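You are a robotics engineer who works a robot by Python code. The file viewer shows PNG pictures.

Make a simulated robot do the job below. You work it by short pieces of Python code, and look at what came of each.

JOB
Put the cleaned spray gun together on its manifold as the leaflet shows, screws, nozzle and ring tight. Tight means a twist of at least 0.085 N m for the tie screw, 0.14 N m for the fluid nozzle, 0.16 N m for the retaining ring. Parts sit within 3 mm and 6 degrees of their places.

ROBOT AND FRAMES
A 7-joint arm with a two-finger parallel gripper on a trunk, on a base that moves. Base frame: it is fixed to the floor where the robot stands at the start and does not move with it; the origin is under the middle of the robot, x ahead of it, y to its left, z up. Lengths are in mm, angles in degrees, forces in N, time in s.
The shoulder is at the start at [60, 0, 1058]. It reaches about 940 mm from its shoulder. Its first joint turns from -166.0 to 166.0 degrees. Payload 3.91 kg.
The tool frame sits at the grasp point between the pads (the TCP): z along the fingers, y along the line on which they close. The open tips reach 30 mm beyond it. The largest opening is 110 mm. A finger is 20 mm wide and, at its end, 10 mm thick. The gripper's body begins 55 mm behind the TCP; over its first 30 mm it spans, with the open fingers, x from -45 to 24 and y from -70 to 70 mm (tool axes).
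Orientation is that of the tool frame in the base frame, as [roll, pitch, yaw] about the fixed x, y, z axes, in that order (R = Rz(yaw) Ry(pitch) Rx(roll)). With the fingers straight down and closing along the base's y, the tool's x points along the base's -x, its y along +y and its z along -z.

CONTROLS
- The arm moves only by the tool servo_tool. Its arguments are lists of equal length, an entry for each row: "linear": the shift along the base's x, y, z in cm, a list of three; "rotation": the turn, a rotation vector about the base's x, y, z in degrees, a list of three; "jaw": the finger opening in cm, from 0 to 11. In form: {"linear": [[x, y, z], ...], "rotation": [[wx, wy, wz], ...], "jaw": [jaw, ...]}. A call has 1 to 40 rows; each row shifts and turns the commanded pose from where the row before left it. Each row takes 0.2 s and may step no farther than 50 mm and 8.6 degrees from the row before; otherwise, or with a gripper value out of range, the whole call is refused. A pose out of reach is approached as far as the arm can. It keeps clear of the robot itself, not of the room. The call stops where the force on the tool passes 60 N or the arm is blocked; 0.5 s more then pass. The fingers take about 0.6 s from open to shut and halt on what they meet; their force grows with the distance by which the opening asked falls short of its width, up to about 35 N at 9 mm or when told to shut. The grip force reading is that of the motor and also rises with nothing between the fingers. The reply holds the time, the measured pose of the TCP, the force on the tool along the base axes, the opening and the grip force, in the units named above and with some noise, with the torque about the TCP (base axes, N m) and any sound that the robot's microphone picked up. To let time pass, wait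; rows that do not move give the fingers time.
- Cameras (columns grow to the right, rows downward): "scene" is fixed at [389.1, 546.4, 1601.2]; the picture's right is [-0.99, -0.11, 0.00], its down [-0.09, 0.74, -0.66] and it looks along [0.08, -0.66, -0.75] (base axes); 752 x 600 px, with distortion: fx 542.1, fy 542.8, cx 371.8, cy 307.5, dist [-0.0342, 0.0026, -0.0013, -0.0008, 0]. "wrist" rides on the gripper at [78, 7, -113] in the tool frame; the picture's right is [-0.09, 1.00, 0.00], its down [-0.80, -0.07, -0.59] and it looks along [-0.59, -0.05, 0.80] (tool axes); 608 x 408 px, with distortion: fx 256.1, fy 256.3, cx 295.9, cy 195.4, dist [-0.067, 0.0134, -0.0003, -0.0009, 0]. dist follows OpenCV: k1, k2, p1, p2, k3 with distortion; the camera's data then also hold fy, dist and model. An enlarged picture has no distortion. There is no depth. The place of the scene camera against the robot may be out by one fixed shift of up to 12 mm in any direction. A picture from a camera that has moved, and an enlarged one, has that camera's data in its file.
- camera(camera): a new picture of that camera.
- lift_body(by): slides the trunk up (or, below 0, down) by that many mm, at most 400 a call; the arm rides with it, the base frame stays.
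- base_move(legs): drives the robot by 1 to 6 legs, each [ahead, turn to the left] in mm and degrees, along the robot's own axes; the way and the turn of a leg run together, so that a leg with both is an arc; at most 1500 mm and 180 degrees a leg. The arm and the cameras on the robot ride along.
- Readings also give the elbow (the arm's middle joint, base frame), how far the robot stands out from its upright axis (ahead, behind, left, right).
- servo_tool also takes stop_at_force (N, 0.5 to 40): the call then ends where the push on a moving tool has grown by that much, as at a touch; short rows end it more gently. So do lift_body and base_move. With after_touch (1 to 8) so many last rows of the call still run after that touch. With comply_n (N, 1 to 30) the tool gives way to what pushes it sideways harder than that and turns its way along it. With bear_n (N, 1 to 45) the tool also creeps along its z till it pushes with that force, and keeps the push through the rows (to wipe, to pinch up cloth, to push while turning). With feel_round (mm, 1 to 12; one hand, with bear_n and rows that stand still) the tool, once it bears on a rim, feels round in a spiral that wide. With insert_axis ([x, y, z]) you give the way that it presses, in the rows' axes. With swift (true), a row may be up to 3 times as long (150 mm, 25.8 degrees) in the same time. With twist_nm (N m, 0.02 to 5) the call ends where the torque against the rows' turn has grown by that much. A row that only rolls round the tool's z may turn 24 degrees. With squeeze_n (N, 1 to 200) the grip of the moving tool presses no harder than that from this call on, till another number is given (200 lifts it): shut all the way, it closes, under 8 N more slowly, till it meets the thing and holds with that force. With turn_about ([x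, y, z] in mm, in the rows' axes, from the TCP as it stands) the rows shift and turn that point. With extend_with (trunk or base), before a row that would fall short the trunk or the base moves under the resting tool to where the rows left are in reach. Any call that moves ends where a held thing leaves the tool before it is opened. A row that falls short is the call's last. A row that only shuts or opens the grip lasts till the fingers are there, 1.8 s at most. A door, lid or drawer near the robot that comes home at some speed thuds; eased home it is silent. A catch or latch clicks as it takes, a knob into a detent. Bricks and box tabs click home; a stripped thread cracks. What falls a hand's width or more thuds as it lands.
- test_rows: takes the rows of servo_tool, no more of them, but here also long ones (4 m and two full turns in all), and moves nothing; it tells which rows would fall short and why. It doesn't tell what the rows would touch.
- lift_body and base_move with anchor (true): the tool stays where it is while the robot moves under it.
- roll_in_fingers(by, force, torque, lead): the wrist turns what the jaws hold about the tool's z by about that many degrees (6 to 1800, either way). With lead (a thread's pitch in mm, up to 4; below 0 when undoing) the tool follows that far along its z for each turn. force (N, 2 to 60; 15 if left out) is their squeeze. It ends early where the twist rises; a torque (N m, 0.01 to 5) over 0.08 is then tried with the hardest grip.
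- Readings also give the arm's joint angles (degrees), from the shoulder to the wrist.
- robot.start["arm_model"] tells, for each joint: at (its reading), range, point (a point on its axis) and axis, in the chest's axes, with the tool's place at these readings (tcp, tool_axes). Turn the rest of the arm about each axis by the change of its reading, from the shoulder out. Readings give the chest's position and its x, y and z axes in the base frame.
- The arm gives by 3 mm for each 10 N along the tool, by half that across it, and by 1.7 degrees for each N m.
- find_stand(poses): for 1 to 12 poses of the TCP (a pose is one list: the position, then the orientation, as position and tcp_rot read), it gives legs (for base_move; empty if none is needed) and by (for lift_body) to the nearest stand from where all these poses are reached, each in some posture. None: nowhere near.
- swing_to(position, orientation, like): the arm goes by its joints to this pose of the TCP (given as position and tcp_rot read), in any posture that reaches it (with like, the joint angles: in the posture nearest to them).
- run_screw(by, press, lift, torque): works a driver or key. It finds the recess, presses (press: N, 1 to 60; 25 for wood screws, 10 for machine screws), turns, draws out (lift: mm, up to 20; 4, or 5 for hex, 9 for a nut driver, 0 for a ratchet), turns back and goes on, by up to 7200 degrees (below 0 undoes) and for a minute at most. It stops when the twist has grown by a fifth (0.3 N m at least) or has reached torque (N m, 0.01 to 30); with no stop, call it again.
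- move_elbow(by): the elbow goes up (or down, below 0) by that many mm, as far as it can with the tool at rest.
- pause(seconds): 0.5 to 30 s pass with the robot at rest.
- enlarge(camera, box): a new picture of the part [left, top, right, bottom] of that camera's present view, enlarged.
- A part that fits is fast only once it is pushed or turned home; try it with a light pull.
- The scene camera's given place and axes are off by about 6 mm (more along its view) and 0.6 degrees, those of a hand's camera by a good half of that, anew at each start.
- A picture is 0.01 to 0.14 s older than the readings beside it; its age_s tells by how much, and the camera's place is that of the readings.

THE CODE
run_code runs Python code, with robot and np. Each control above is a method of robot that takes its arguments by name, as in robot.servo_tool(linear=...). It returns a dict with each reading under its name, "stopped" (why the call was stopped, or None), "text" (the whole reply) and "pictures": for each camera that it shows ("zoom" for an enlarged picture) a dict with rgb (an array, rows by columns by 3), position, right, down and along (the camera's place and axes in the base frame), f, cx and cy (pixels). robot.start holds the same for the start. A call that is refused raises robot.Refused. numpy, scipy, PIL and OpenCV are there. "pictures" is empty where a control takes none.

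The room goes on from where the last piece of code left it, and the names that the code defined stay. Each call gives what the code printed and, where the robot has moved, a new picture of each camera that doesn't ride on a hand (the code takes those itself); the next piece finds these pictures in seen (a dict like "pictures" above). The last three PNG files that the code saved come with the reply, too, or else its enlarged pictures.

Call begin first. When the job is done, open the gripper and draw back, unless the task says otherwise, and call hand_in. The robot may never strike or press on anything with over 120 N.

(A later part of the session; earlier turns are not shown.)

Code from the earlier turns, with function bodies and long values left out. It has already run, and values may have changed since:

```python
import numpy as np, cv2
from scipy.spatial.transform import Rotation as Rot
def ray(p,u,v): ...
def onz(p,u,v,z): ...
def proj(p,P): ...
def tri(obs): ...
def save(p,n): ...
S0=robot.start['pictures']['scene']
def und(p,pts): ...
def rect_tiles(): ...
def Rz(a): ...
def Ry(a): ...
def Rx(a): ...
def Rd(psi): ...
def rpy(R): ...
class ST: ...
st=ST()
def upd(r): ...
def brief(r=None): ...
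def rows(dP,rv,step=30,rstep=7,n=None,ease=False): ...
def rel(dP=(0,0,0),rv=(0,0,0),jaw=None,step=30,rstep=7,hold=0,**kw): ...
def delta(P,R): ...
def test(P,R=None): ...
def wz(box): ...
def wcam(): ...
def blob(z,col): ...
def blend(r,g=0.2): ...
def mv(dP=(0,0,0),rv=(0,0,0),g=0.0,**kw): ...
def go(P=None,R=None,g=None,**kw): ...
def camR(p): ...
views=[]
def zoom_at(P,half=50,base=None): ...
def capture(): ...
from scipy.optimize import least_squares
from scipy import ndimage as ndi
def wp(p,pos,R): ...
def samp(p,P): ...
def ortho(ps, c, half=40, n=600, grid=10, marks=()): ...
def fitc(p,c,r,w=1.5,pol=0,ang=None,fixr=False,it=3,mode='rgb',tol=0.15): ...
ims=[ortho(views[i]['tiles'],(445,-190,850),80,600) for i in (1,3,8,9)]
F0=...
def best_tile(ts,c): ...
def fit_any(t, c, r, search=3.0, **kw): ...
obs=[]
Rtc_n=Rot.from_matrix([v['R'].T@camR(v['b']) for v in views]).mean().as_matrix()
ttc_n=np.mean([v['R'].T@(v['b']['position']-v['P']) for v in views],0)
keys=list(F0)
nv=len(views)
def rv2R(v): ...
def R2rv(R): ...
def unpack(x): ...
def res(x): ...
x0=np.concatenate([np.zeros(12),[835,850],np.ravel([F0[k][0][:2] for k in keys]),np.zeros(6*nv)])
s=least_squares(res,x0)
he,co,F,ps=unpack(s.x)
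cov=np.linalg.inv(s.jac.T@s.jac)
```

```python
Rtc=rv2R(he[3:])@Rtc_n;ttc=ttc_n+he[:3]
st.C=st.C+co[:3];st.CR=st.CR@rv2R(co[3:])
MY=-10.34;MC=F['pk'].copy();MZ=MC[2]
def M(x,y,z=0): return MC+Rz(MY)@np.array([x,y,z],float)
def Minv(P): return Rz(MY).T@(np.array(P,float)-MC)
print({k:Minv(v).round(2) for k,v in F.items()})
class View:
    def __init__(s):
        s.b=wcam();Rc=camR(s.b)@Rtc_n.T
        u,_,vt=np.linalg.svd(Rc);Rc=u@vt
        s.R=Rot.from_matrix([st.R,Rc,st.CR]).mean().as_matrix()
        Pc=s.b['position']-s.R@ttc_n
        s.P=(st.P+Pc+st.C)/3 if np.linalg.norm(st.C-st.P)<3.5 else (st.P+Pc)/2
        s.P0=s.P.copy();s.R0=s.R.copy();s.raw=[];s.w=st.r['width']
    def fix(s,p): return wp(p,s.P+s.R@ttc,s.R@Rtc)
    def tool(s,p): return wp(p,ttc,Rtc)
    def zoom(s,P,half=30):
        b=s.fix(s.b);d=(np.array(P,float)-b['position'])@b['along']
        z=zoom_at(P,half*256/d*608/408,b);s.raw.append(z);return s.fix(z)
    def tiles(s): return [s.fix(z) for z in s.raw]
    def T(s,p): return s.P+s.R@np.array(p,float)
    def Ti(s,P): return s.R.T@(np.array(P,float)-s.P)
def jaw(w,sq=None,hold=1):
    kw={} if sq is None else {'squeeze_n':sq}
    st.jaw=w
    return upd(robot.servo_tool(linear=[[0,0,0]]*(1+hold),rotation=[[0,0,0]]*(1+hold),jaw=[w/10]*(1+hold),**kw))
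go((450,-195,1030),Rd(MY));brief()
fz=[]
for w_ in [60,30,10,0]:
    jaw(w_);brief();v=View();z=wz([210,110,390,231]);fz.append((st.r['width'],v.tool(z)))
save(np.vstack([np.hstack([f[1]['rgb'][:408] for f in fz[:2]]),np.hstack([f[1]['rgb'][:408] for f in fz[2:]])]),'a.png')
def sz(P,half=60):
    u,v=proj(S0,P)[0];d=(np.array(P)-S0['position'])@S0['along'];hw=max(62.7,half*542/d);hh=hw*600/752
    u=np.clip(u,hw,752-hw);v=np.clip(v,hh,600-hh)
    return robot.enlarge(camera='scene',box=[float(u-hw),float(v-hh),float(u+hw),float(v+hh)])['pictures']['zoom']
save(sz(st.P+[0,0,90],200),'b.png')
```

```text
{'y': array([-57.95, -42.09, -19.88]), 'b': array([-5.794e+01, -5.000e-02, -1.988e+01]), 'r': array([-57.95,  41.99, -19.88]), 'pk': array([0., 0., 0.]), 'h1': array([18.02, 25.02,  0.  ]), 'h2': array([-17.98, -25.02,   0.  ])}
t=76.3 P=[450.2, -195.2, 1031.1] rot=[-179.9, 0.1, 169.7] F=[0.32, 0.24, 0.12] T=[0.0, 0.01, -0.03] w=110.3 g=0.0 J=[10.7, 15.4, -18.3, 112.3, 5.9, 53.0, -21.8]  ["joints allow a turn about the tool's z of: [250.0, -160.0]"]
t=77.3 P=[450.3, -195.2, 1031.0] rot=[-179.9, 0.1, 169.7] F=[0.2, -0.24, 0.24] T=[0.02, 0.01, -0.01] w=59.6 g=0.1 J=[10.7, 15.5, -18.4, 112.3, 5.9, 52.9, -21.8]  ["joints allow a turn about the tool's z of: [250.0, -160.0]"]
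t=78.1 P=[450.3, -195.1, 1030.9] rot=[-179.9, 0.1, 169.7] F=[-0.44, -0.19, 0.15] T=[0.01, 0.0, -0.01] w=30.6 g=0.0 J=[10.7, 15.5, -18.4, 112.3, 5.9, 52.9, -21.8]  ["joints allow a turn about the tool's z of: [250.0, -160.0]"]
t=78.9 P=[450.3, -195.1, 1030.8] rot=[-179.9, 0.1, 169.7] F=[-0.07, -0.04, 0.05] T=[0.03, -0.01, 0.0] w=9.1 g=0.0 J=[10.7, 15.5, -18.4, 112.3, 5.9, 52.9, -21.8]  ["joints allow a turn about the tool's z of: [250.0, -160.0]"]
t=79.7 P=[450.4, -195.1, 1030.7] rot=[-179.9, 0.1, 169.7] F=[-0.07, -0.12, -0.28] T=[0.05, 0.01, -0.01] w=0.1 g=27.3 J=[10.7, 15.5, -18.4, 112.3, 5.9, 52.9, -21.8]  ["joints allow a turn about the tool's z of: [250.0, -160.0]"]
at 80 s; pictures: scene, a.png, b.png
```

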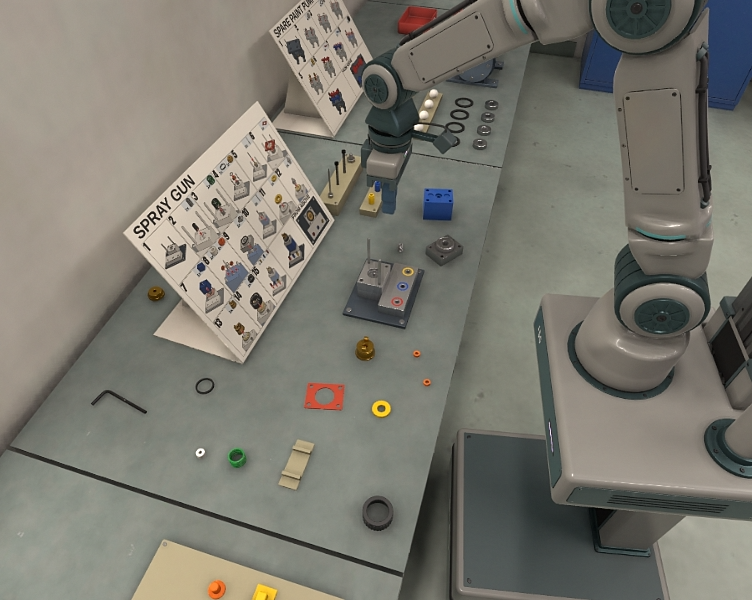

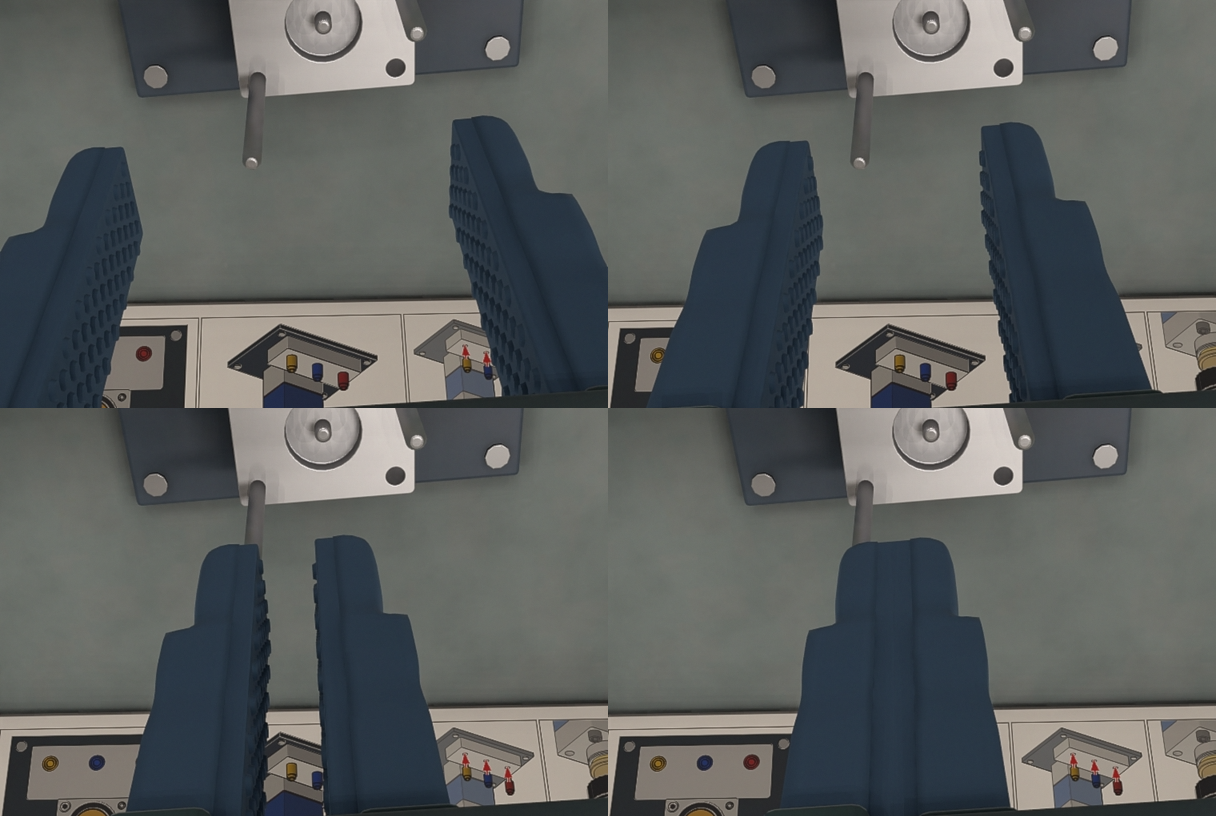

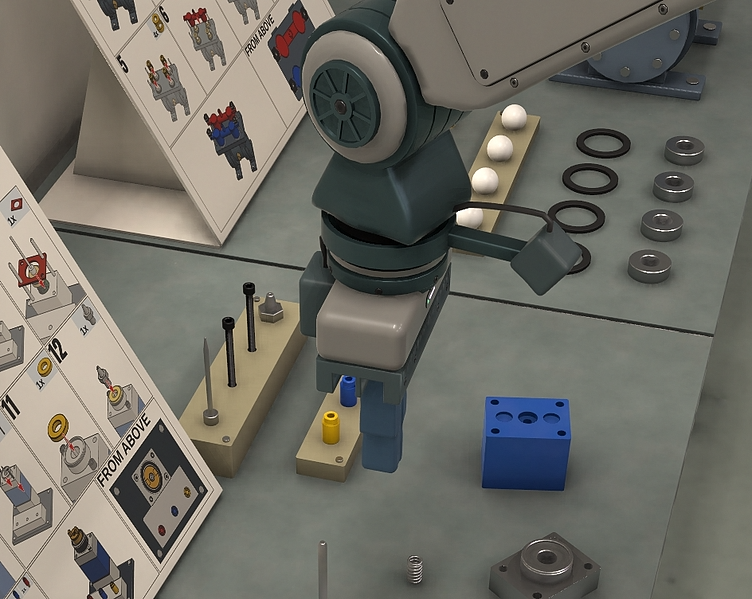

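```python
for (w_,z),pp in zip(fz,[[(122,148),(454,121)],[(199,141),(373,127)],[(258,137),(316,131)]]):
    print(w_,[onz(z,*q,30).round(2) for q in pp])
MF={'y':(M(-57.95,-42.05,-19.88),10.95),'b':(M(-57.95,0,-19.88),10.95),'r':(M(-57.95,42.0,-19.88),10.95),'pk':(M(0,0,0),13.7),'h1':(M(18,25,0),3.58),'h2':(M(-18,-25,0),3.58)}
for k in 'ybr': MF[k]=(F[k],10.95)
def locate(v,names=('y','b','r','h1','h2'),FT=None,verbose=True,minfrac=0.55):
    FT=FT or MF;ob=[]
    for k in names:
        c,r_=FT[k];u,vv=proj(v.fix(v.b),c)[0]
        if not(5<u<603 and 3<vv<240): continue
        z=v.zoom(c,r_+8);f=fit_any(z,c,r_,search=2.5)
        if f and f['frac']>minfrac and abs(f['r']-r_)<0.3:
            o,d=ray(z,*proj(z,f['c'])[0]);ob.append((k,c,camR(z).T@d,f))
    def rs(x):
        P=v.P0+x[:3];R=rv2R(x[3:])@v.R0;o=P+R@ttc;Rc=R@Rtc
        out=[x[:3]/0.8,x[3:]/0.15]
        for k,c,d,f in ob:
            e=Rc.T@(c-o);out.append((e-(e@d)*d)/0.05)
        return np.concatenate(out)
    s=least_squares(rs,np.zeros(6));v.P=v.P0+s.x[:3];v.R=rv2R(s.x[3:])@v.R0
    if verbose: print('loc',[(k,f['frac'],round(f['r'],2)) for k,c,d,f in ob],'corr',s.x.round(2),'cost',round(s.cost,1),'M',Minv(v.P).round(2),'tilt',R2rv(v.R@Rd(MY).T).round(2))
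    v.n=len(ob)
    return v
go(M(-40,0,80),Rd(MY));v=locate(View())
r=mv((0,0,-55));v=locate(View());brief()
r=mv((0,0,-22),step=1.0,stop_at_force=2.5);brief()
r=upd(robot.pause(seconds=1));brief();v=locate(View());save(v.b,'a.png')
r=mv((0,0,60));brief()
```

```text
59.6 [array([  9.23, -31.  ,  30.  ]), array([ 9.24, 30.83, 30.  ])]
30.6 [array([  9.38, -16.41,  30.  ]), array([ 9.35, 15.97, 30.  ])]
9.1 [array([ 9.22, -5.37, 30.  ]), array([ 9.48,  5.45, 30.  ])]
loc [('y', 1.0, 10.99), ('b', 1.0, 11.0), ('r', 1.0, 11.0), ('h1', 0.71, 3.51), ('h2', 1.0, 3.49)] corr [ 0.31  0.25 -0.52 -0.01 -0.07  0.07] cost 2.1 M [-39.53  -0.15  79.59] tilt [-0.11 -0.14  0.1 ]
loc [('y', 1.0, 10.94), ('b', 1.0, 10.98), ('r', 1.0, 10.99), ('h2', 0.68, 3.46)] corr [-0.23 -0.25  0.06 -0.07 -0.02  0.07] cost 1.2 M [-40.48  -0.55  25.03] tilt [-0.16 -0.07  0.11]
t=81.9 P=[436.5, -183.2, 874.6] rot=[-179.9, 0.1, 169.7] F=[0.5, -0.1, -0.4] T=[-0.01, -0.02, 0.0] w=0.1 g=27.2 J=[15.0, 30.0, -12.9, 122.5, 13.3, 28.6, -27.8]  ["joints allow a turn about the tool's z of: [250.0, -210.0]"]
t=85.7 P=[436.1, -183.1, 860.2] rot=[-179.9, 0.1, 169.7] F=[0.1, -0.6, 0.1] T=[0.02, 0.02, -0.02] w=0.1 g=27.2 J=[15.8, 32.1, -12.0, 122.5, 14.0, 26.6, -28.3] STOP:stopped in row 17: the force on the tool changed by as much as was asked; the commanded pose now lies on the row's line, as far along as the tool got ["joints allow a turn about the tool's z of: [250.0, -210.0]", "stopped in row 17: the force on the tool changed by as much as was asked; the commanded pose now lies on the row's line, as far along as the tool got"]
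t=86.7 P=[438.2, -182.4, 860.0] rot=[-179.9, 0.1, 169.7] F=[-0.28, -0.04, 0.41] T=[0.02, 0.03, 0.01] w=0.1 g=27.1 J=[15.7, 32.1, -12.0, 122.3, 14.0, 26.7, -28.2]  
loc [('y', 1.0, 11.0), ('b', 0.81, 11.03), ('r', 1.0, 11.05), ('h2', 0.72, 3.47)] corr [ 0.17 -0.32 -0.75 -0.06 -0.04  0.04] cost 2.0 M [-38.77   0.05  10.2 ] tilt [-0.15 -0.08  0.11]
t=87.5 P=[436.6, -180.8, 920.4] rot=[-179.9, 0.1, 169.7] F=[0.7, 0.8, 0.2] T=[0.0, 0.03, -0.01] w=0.1 g=26.9 J=[13.0, 24.2, -15.0, 121.8, 10.5, 35.0, -25.1]  ["joints allow a turn about the tool's z of: [240.0, -210.0]"]
at 87 s; pictures: scene, a.png
```

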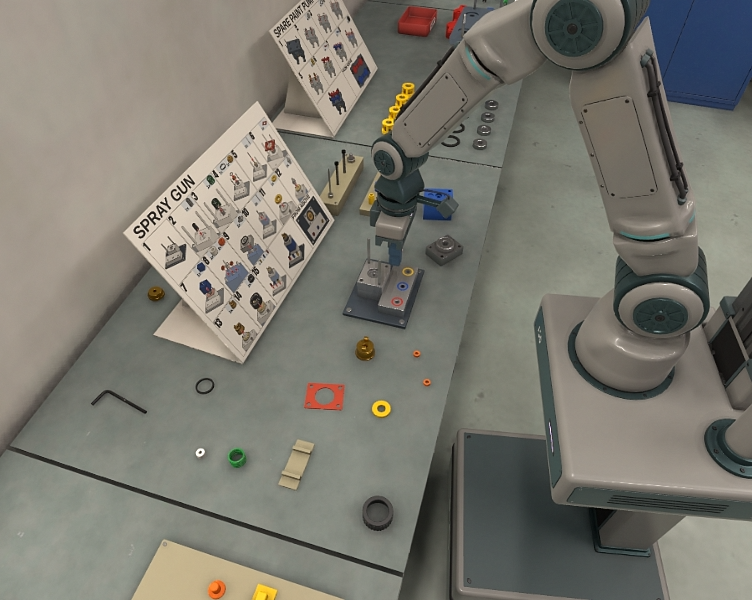

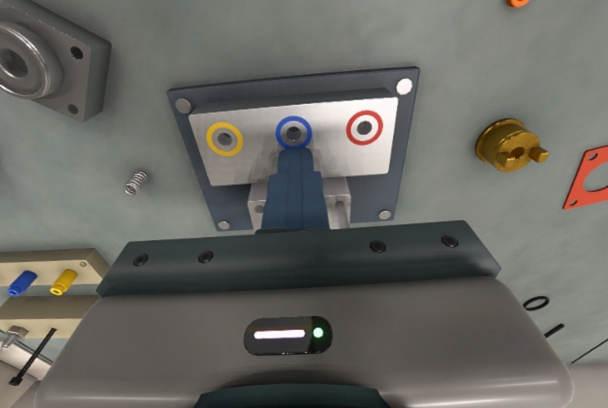

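```python
def sync(v,g=0.7):
    st.C=st.C+g*(v.P-st.C); st.CR=rv2R(0.5*R2rv(v.R@st.CR.T))@st.CR
go(M(-40,0,130));go(M(10,100,130));go(M(10,100,5));v=locate(View());sync(v)
r=mv((0,0,-32),step=1.0,stop_at_force=2.5);brief()
r=upd(robot.pause(seconds=1));brief();v=locate(View());print(v.P)
go(M(10,100,130));jaw(60)
SV={}
def survey(name,P,yaws=(MY,MY+70),h=110,half=25,back=20):
    out=[]
    for y in yaws:
        R=Rd(y);go(np.array([P[0],P[1],P[2]+h])+R@np.array([-back,0,0]),R);v=View();out.append(v.zoom(P,half))
    SV[name]=out;return out
go((428,-305,980));o=survey('spring',(428,-305,812),h=120,back=0)
save(np.hstack([p['rgb'][:408] for p in o]),'a.png')
```

```text
loc [('y', 0.7, 11.01), ('b', 1.0, 11.05), ('r', 1.0, 11.03), ('h1', 0.93, 3.49), ('h2', 0.78, 3.47)] corr [ 0.29  0.47 -0.34 -0.02 -0.14  0.09] cost 3.0 M [ 11.12 100.87   4.86] tilt [-0.15 -0.19  0.12]
t=97.1 P=[503.7, -93.3, 829.5] rot=[-179.9, 0.1, 169.7] F=[0.0, 0.9, 0.4] T=[-0.01, 0.01, 0.01] w=0.1 g=26.9 J=[4.9, 38.8, -8.5, 115.5, 11.7, 26.4, -11.8] STOP:stopped in row 28: the force on the tool changed by as much as was asked; the commanded pose now lies on the row's line, as far along as the tool got ["joints allow a turn about the tool's z of: [230.0, -230.0]", "stopped in row 28: the force on the tool changed by as much as was asked; the commanded pose now lies on the row's line, as far along as the tool got"]
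t=98.1 P=[503.7, -93.3, 829.5] rot=[-179.9, 0.1, 169.7] F=[0.43, -0.31, 0.1] T=[0.02, -0.03, 0.0] w=0.1 g=27.1 J=[4.9, 38.8, -8.5, 115.5, 11.7, 26.4, -11.9]  
loc [('b', 1.0, 11.02), ('r', 1.0, 11.0), ('h1', 0.93, 3.46), ('h2', 0.8, 3.44)] corr [ 0.62 -0.51 -0.01 -0.11 -0.12 -0.04] cost 1.7 M [ 11.03  99.97 -19.77] tilt [-0.21 -0.2   0.04]
[504.40860483 -93.69818062 829.55411689]
at 106 s; pictures: scene, a.png
```

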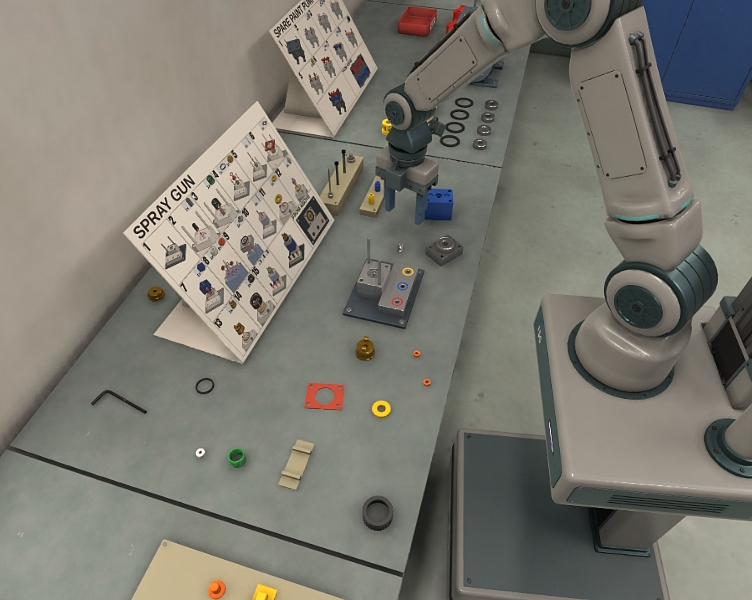

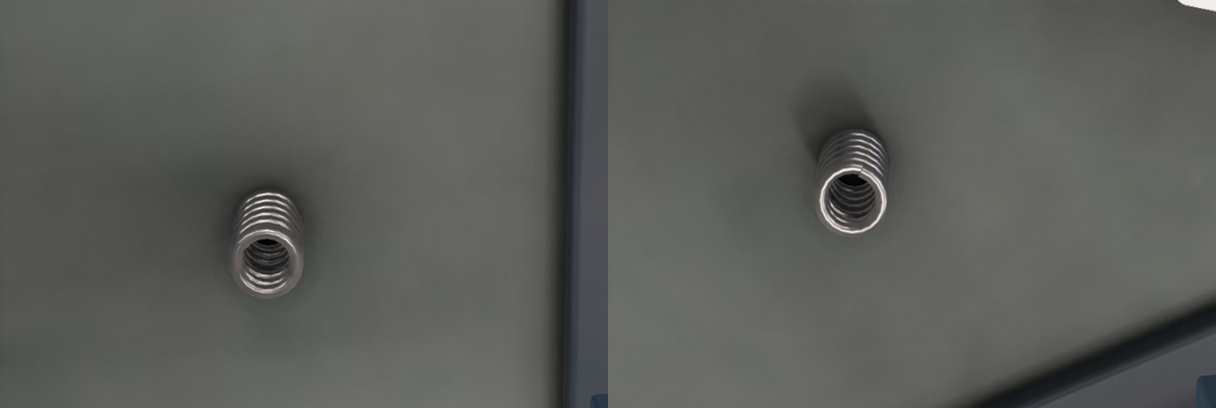

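```python
TZ=799.45
X,e=tri([(o[0],267,264),(o[1],245,201)]);print(X,e)
print([onz(o[0],*q,X[2]).round(1) for q in [(231,265),(303,262),(244,265),(290,262)]], onz(o[0],267,188,TZ+0.5).round(1))
oh=survey('head',(338,-322,815),yaws=(MY,MY-60),h=130,half=40,back=0)
ob=survey('body',(357,-462,830),yaws=(MY-60,MY),h=140,half=45,back=0)
save(np.vstack([np.hstack([p['rgb'][:408] for p in oh]),np.hstack([p['rgb'][:408] for p in ob])]),'a.png')
print(test((520,-520,1000),Rd(MY)))
```

```text
[ 433.70977783 -312.38420138  816.54751397] [0.13, 0.13]
[array([ 432.2, -317.9,  816.5]), array([ 434.8, -306.9,  816.5]), array([ 432.8, -315.9,  816.5]), array([ 434.2, -308.9,  816.5])] [ 427.3 -310.9  800. ]
every row is in reach
at 116 s; pictures: scene, a.png
```

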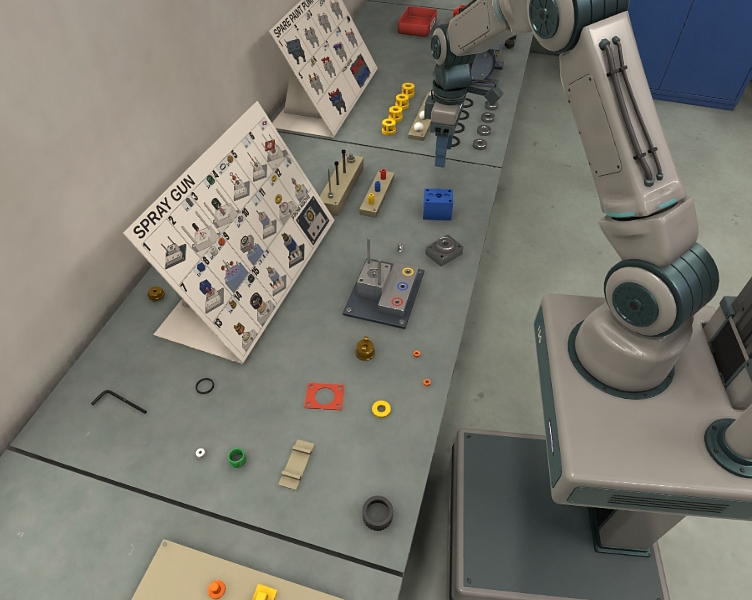

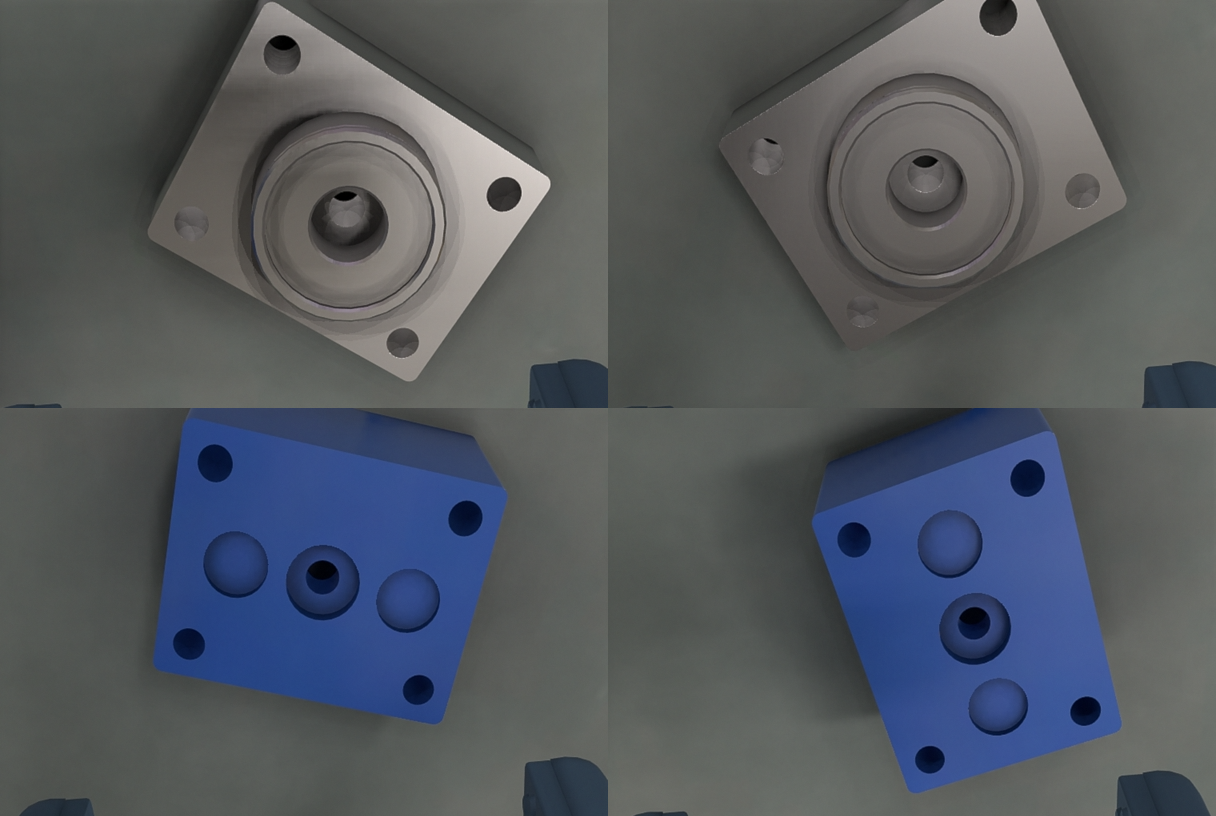

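```python
def tfit(ps,c,r,search=2.0,zs=None,**kw):
    ob=[];fs=[]
    for p in ps:
        f=fit_any(p,c,r,search=search,**kw)
        if f: ob.append((p,*proj(p,f['c'])[0]));fs.append(f)
    if len(ob)<2: return None
    X,e=tri(ob)
    return X.round(2),[round(f['r']*(p['position'][2]-X[2])/(p['position'][2]-f['c'][2]),2) for f,(p,_,_) in zip(fs,ob)],[f['frac'] for f in fs],e
print('head')
for a,b,r_ in [((282,55),(765-608,157),3.5),((504,194),(998-608,17),3.5),((403,343),(1082-608,191),3.5),((191,223),(862-608,313),3.5),((348,224),(926-608,189),7.2),((348,225),(926-608,187),17.5)]:
    X,e=tri([(oh[0],*a),(oh[1],*b)]);print(X.round(1),e,tfit(oh,X,r_,1.0))
print('body')
for a,b,r_ in [((215,463-408),(1027-608,478-408),3.5),((465,518-408),(1085-608,711-408),3.5),((418,690-408),(930-608,759-408),3.5),((189,643-408),(854-608,540-408),3.5),((323,582-408),(975-608,628-408),7.5),((236,564-408),(950-608,543-408),6.5),((408,600-408),(998-608,706-408),6.5)]:
    X,e=tri([(ob[0],*a),(ob[1],*b)]);print(X.round(1),e,tfit(ob,X,r_,1.0))
save(np.hstack([ortho(oh[0],(338,-326,819.5),50),ortho(ob[0],(360,-465,851),50)]),'a.png')
go((480,-510,1010),Rd(MY));v=View();H1=[v.zoom((590,-450,860),45),v.zoom((580,-560,860),50),v.zoom((500,-510,830),50)]
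save(np.vstack([np.hstack([p['rgb'][:408] for p in H1[:2]]),np.hstack([H1[2]['rgb'][:408],v.b['rgb']])]),'b.png')
```

```text
head
[ 308.  -317.9  820.7] [0.2, 0.2] (array([ 308.04, -317.94,  820.25]), [np.float64(3.38), np.float64(3.39)], [0.98, 0.8], [0.22, 0.22])
[ 343.9 -283.1  820.6] [0.02, 0.02] (array([ 343.95, -283.04,  819.93]), [np.float64(3.37), np.float64(3.38)], [1.0, 0.69], [0.18, 0.18])
[ 368.8 -308.7  821. ] [0.17, 0.17] (array([ 368.97, -308.81,  820.2 ]), [np.float64(3.37), np.float64(3.38)], [1.0, 1.0], [0.22, 0.22])
[ 333.  -343.7  821. ] [0.06, 0.06] (array([ 333.19, -343.71,  820.28]), [np.float64(3.41), np.float64(3.45)], [0.9, 0.94], [0.19, 0.19])
[ 338.5 -313.4  829.3] [0.12, 0.12] (array([ 338.56, -313.34,  829.09]), [np.float64(7.38), np.float64(7.36)], [0.74, 0.77], [0.2, 0.2])
[ 338.6 -313.3  829. ] [0.35, 0.35] (array([ 338.  , -313.38,  829.26]), [np.float64(17.3), np.float64(17.0)], [0.51, 0.52], [0.2, 0.2])
body
[ 331.5 -431.7  848.3] [0.03, 0.03] (array([ 331.41, -431.63,  848.49]), [np.float64(3.38), np.float64(3.36)], [1.0, 1.0], [0.02, 0.02])
[ 381.7 -429.   848.2] [0.02, 0.02] (array([ 381.7 , -428.99,  848.28]), [np.float64(3.37), np.float64(3.35)], [1.0, 1.0], [0.05, 0.05])
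[ 383.4 -465.   849. ] [0.19, 0.19] (array([ 383.5 , -465.1 ,  848.67]), [np.float64(3.37), np.float64(3.35)], [1.0, 1.0], [0.08, 0.08])
[ 333.4 -467.6  848.7] [0.06, 0.06] (array([ 333.29, -467.71,  848.86]), [np.float64(3.37), np.float64(3.36)], [1.0, 1.0], [0.0, 0.0])
[ 357.6 -448.3  847.8] [0.1, 0.1] (array([ 357.47, -448.37,  848.5 ]), [np.float64(7.6), np.float64(7.57)], [1.0, 1.0], [0.02, 0.02])
[ 339.4 -449.2  848. ] [0.11, 0.11] (array([ 339.38, -449.31,  848.56]), [np.float64(6.61), np.float64(6.58)], [1.0, 1.0], [0.0, 0.0])
[ 375.6 -447.4  847.9] [0.1, 0.1] (array([ 375.56, -447.42,  848.44]), [np.float64(6.61), np.float64(6.58)], [1.0, 1.0], [0.06, 0.06])
at 117 s; pictures: scene, a.png, b.png
```

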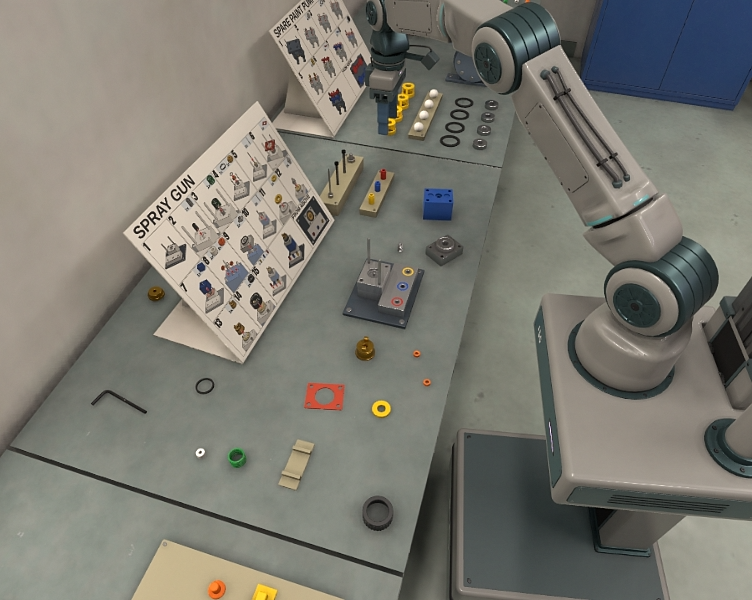

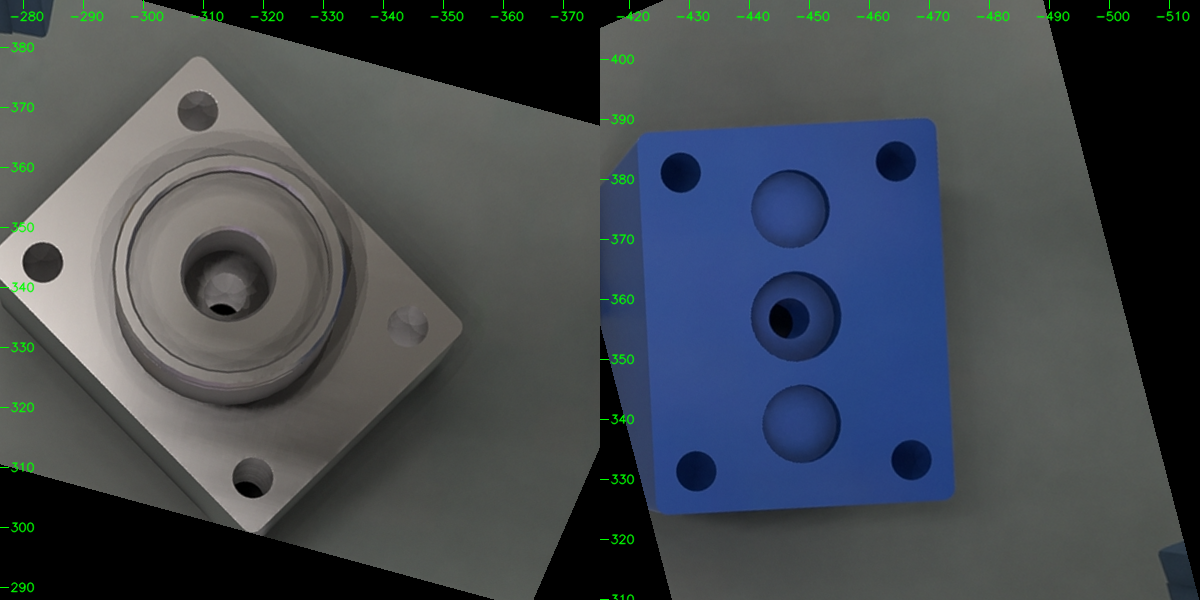

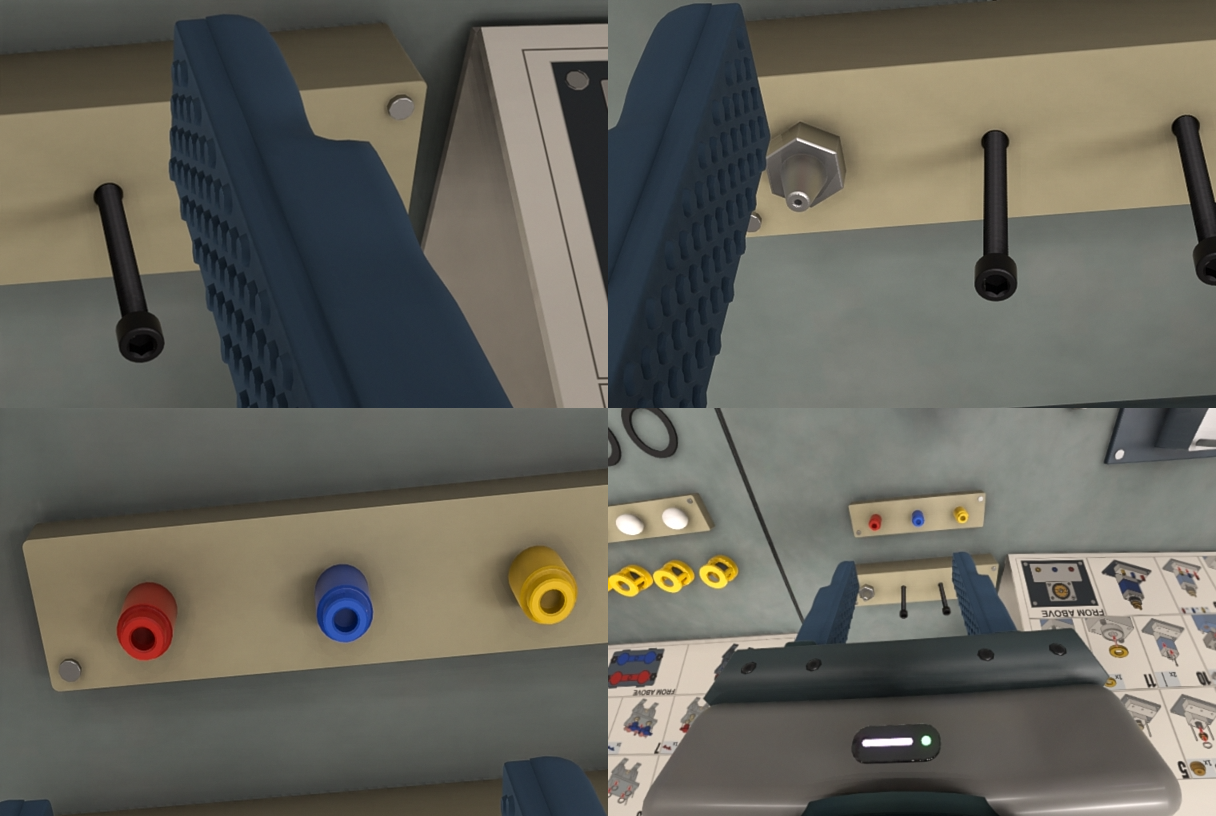

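```python
jaw(110);v=View();H1=[v.zoom((600,-440,860),45),v.zoom((580,-560,860),50),v.zoom((500,-500,830),55)]
print(test((520,-500,1010),Rd(MY-65)))
go((520,-500,1010),Rd(MY-65));v=View();H2=[v.zoom((600,-440,860),55),v.zoom((580,-550,860),60),v.zoom((500,-500,830),65)]
save(np.vstack([np.hstack([p['rgb'][:408],q['rgb'][:408]]) for p,q in zip(H1,H2)]),'a.png')
```

```text
every row is in reach
at 121 s; pictures: scene, a.png
```

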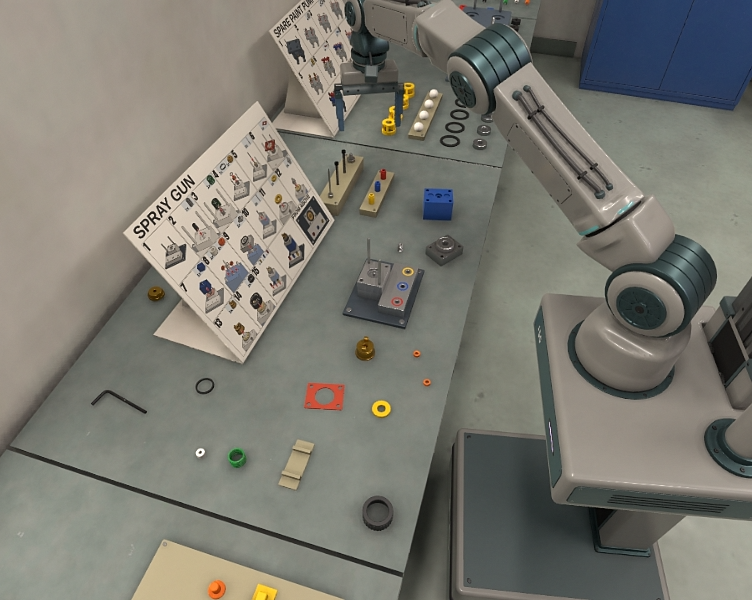

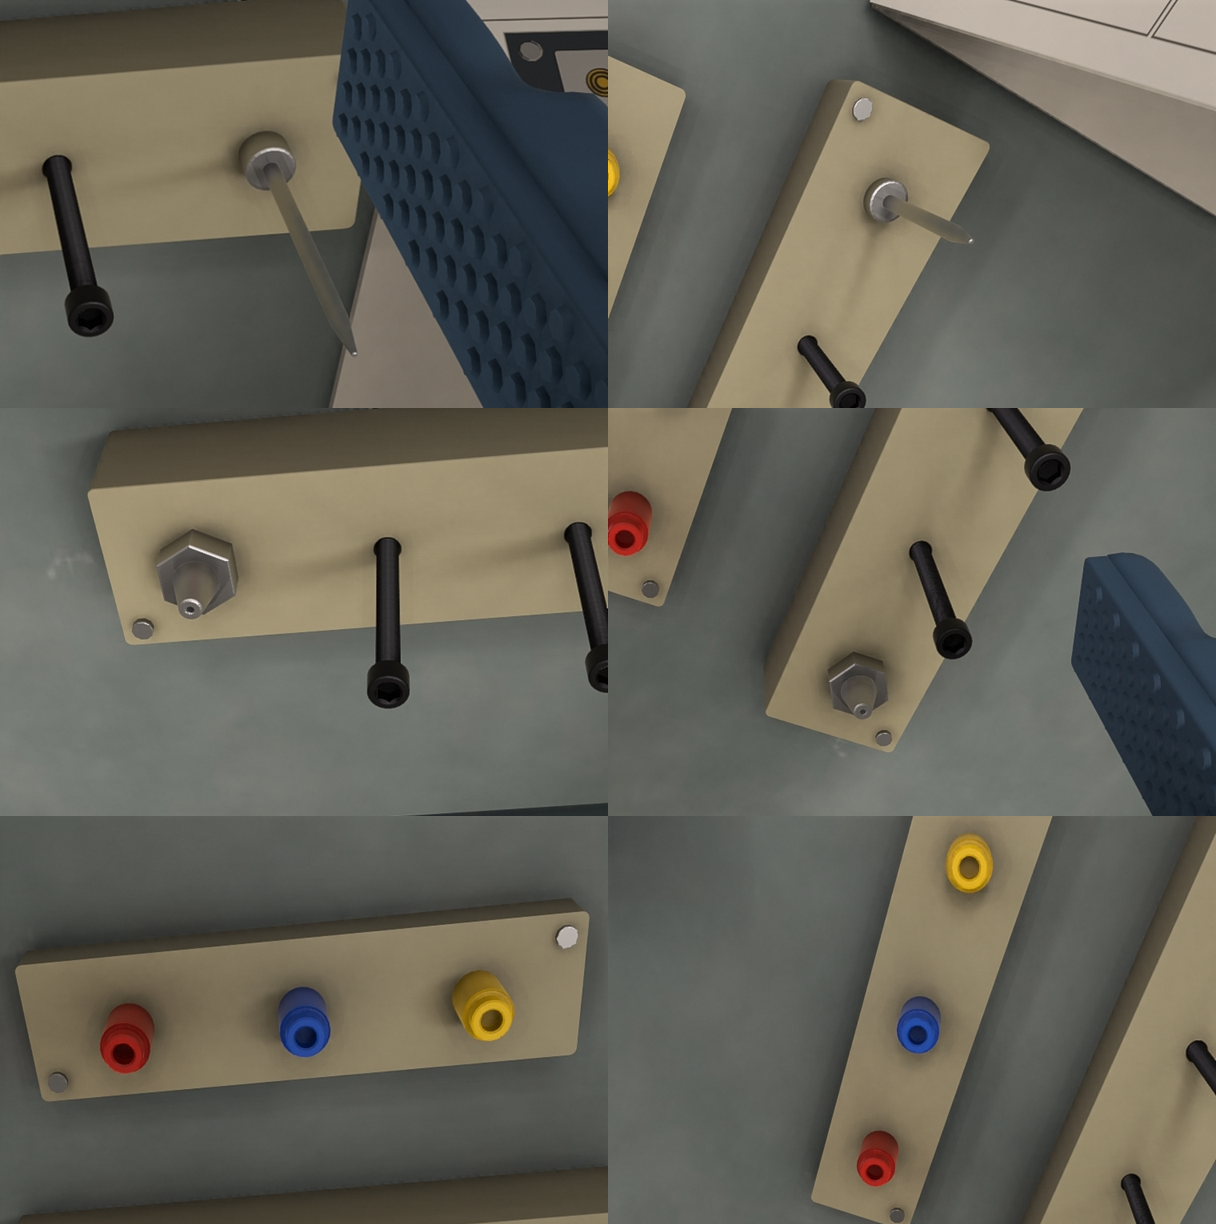

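```python
def t2(i,a,b,j=None):
    j=i if j is None else j
    X,e=tri([(H1[i],a[0],a[1]-408*i),(H2[j],b[0]-608,b[1]-408*j)]);return X.round(1),e
print('needle tip',t2(0,(354,354),(971,241)));print('collar top',t2(0,(269,169),(888,202)))
print('rack corner',t2(1,(89,490),(766,713)),t2(1,(128,644),(893,752)))
print('s1 base',t2(0,(57,166),(808,346)),'head',t2(0,(91,318),(1048,472),1))
print('s2 base',t2(1,(387,548),(921,551)),'head',t2(1,(388,690),(954,642)))
print('nozzle tip',t2(1,(190,609),(863,712)),'hex',t2(1,(192,538),(856,658)))
print('fit',t2(2,(491,1020),(969,867)),t2(2,(305,1036),(918,1035)),t2(2,(123,1053),(875,1171)),'rack',t2(2,(43,1100),(912,1225)),t2(2,(16,967),(812,1200)))
print('leaflet corner',onz(H2[0],871-608,5,TZ).round(1))
go((470,-400,1020),Rd(MY));go((470,-100,1020))
oc=survey('cap',(472,-25,815),yaws=(MY,MY+70),h=130,half=30,back=0)
og=survey('gasket',(532,75,800),yaws=(MY+70,MY),h=130,half=45,back=0)
oy=survey('yel',(432,90,802),yaws=(MY,MY+70),h=120,half=25,back=0)
save(np.vstack([np.hstack([p['rgb'][:408] for p in o_]) for o_ in (oc,og,oy)]),'a.png')
```

```text
needle tip (array([ 603.4, -441.9,  908.3]), [0.31, 0.31])
collar top (array([ 603.5, -442.2,  838.8]), [0.32, 0.32])
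rack corner (array([ 548.7, -610.2,  829.7]), [0.54, 0.54]) (array([ 598.2, -619.7,  828.9]), [0.6, 0.6])
s1 base (array([ 595.1, -491.5,  830. ]), [0.76, 0.76]) head (array([ 593.9, -491.1,  891.7]), [0.4, 0.4])
s2 base (array([ 586.3, -541. ,  829.7]), [0.5, 0.5]) head (array([ 586. , -540.7,  889.9]), [0.38, 0.38])
nozzle tip (array([ 577.1, -590.4,  851.6]), [0.56, 0.56]) hex (array([ 581. , -596.1,  807.6]), [0.68, 0.68])
fit (array([ 510.3, -450.6,  837. ]), [0.42, 0.42]) (array([ 501.6, -500.2,  835.8]), [0.61, 0.61]) (array([ 492.6, -549.7,  836.1]), [0.46, 0.46]) rack (array([ 508.9, -584.5,  806.1]), [0.0, 0.0]) (array([ 468. , -575.4,  814.2]), [0.77, 0.77])
leaflet corner [ 590.3 -393.   799.4]
at 138 s; pictures: scene, a.png
```

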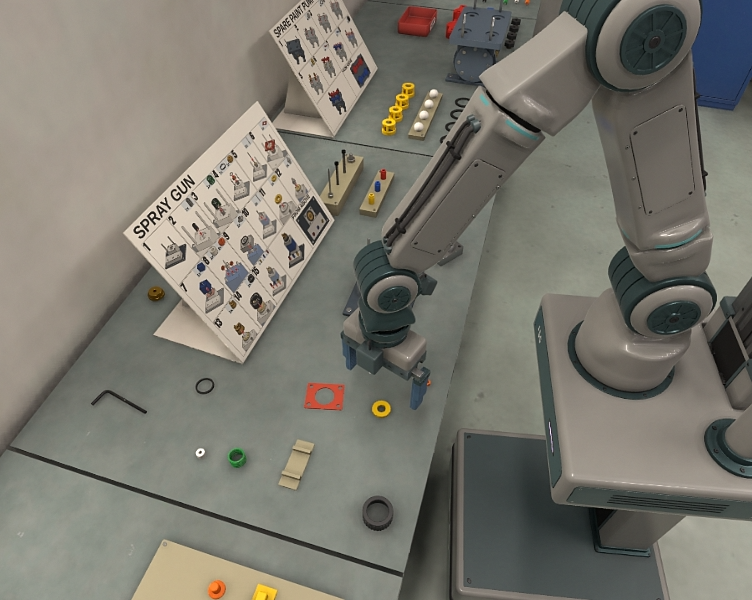

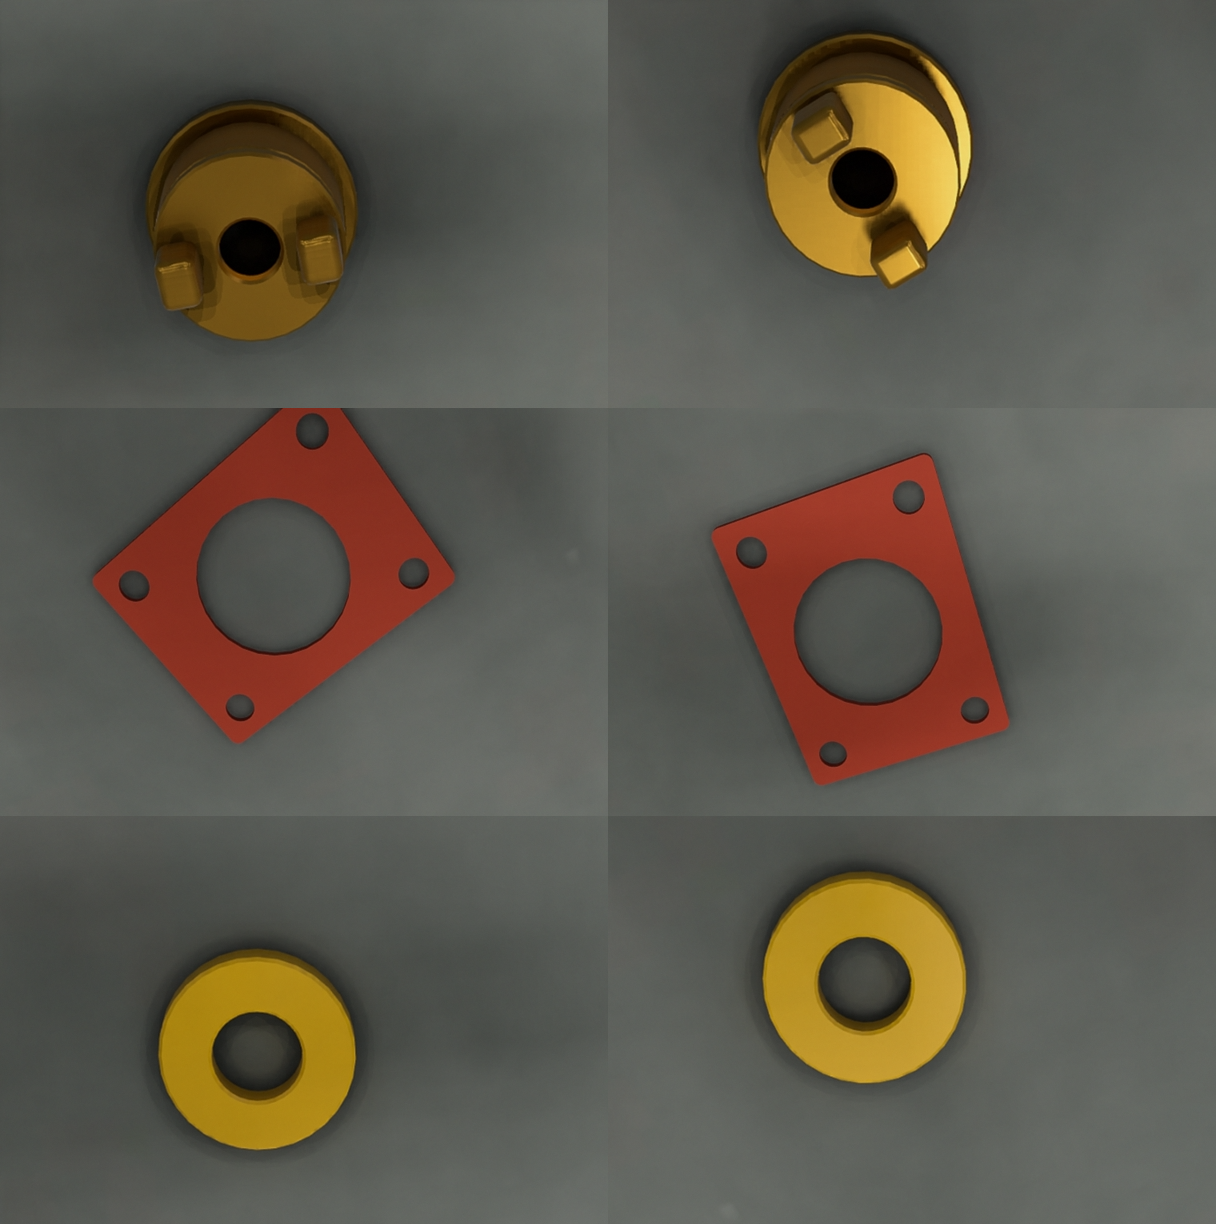

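```python
def tt(o_,a,b,row): 
    X,e=tri([(o_[0],a[0],a[1]-408*row),(o_[1],b[0]-608,b[1]-408*row)]);return X
X=tt(oc,(251,250),(863,182),0);print('cap hole',X.round(1),tfit(oc,X,5,1.0),tfit(oc,X,14.5,1.0))
print('horns',tt(oc,(179,288),(822,139),0).round(1),tt(oc,(321,262),(901,262),0).round(1))
print('flange',[fitc(p,(X[0],X[1],TZ+3),17,w=1.5) for p in oc])
GH=[]
for a,b in [((134,585),(975,710)),((312,431),(908,497)),((413,573),(751,552)),((240,707),(833,753))]:
    X=tt(og,a,b,1);q=tfit(og,X,3.5,1.0);print(X.round(1),q);GH.append(q[0])
print(tfit(og,np.mean(GH,0),17,1.0))
X=tt(oy,(257,1056),(864,984),2);print('yel',tfit(oy,X,7,1.0),tfit(oy,X,14.5,1.0))
# scene calibration
go((400,0,1100),Rd(MY));go((300,150,1150))
zs=[robot.enlarge(camera='scene',box=b)['pictures']['zoom'] for b in ([325,230,450,330],[380,175,505,275],[290,335,415,435])]
SP=[(0,F['y'],10.95),(0,F['b'],10.95),(0,F['r'],10.95),(0,F['h1'],3.5),(0,F['h2'],3.5),(1,(357.5,-448.4,849.4),7.5),(1,(331.4,-431.6,849.4),3.35),(1,(383.5,-465.1,849.4),3.35),(2,np.r_[np.mean(GH,0)[:2],801],17),(2,np.r_[X[:2],803.5],14.5)]
for i,P,r_ in SP: print(proj(zs[i],P)[0].round(0))
save(np.hstack([z['rgb'][:599] for z in zs]),'a.png')
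```

```text
cap hole [474.6 -34.4 821.1] (array([474.45, -34.49, 820.85]), [np.float64(4.65), np.float64(5.46)], [0.85, 1.0], [0.47, 0.47]) (array([474.46, -34.62, 821.79]), [np.float64(14.94), np.float64(14.92)], [0.59, 0.87], [0.24, 0.24])
horns [473.5 -45.5 832.2] [475.3 -23.4 831.5]
flange [{'c': array([474.25698271, -33.89447295, 802.45      ]), 'r': 17.018397574994925, 'frac': 0.45, 'sd': 0.103}, {'c': array([474.90761393, -34.59704763, 802.45      ]), 'r': 17.595931250192372, 'frac': 0.47, 'sd': 0.094}]
[607.7  72.8 663.8] (array([608.69,  72.71, 661.7 ]), [np.float64(3.44), np.float64(3.5)], [0.23, 0.21], [0.02, 0.02])
[528.9  68.6 667.7] (array([525.67,  66.3 , 665.62]), [np.float64(5.26), np.float64(3.51)], [1.0, 0.25], [4.32, 4.32])
[497.1  60.2 868.3] (array([496.49,  59.96, 867.97]), [np.float64(3.83), np.float64(2.44)], [0.31, 0.07], [2.78, 2.78])
[533.2  61.9 868.2] (array([532.19,  60.69, 872.43]), [np.float64(2.38), np.float64(4.34)], [0.49, 0.38], [3.26, 3.26])
(array([539.17,  64.  , 773.48]), [np.float64(16.62), np.float64(17.0)], [0.31, 0.38], [0.17, 0.17])
yel (array([435.06,  81.2 , 801.25]), [np.float64(7.24), np.float64(7.24)], [1.0, 1.0], [0.41, 0.41]) (array([435.07,  81.2 , 801.23]), [np.float64(15.68), np.float64(15.67)], [1.0, 0.67], [0.41, 0.41])
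[477. 281.]
[445. 369.]
[410. 461.]
[198. 331.]
[349. 248.]
[337. 156.]
[405. 189.]
[269. 124.]
[156. 392.]
[517. 474.]
at 142 s; pictures: scene
```

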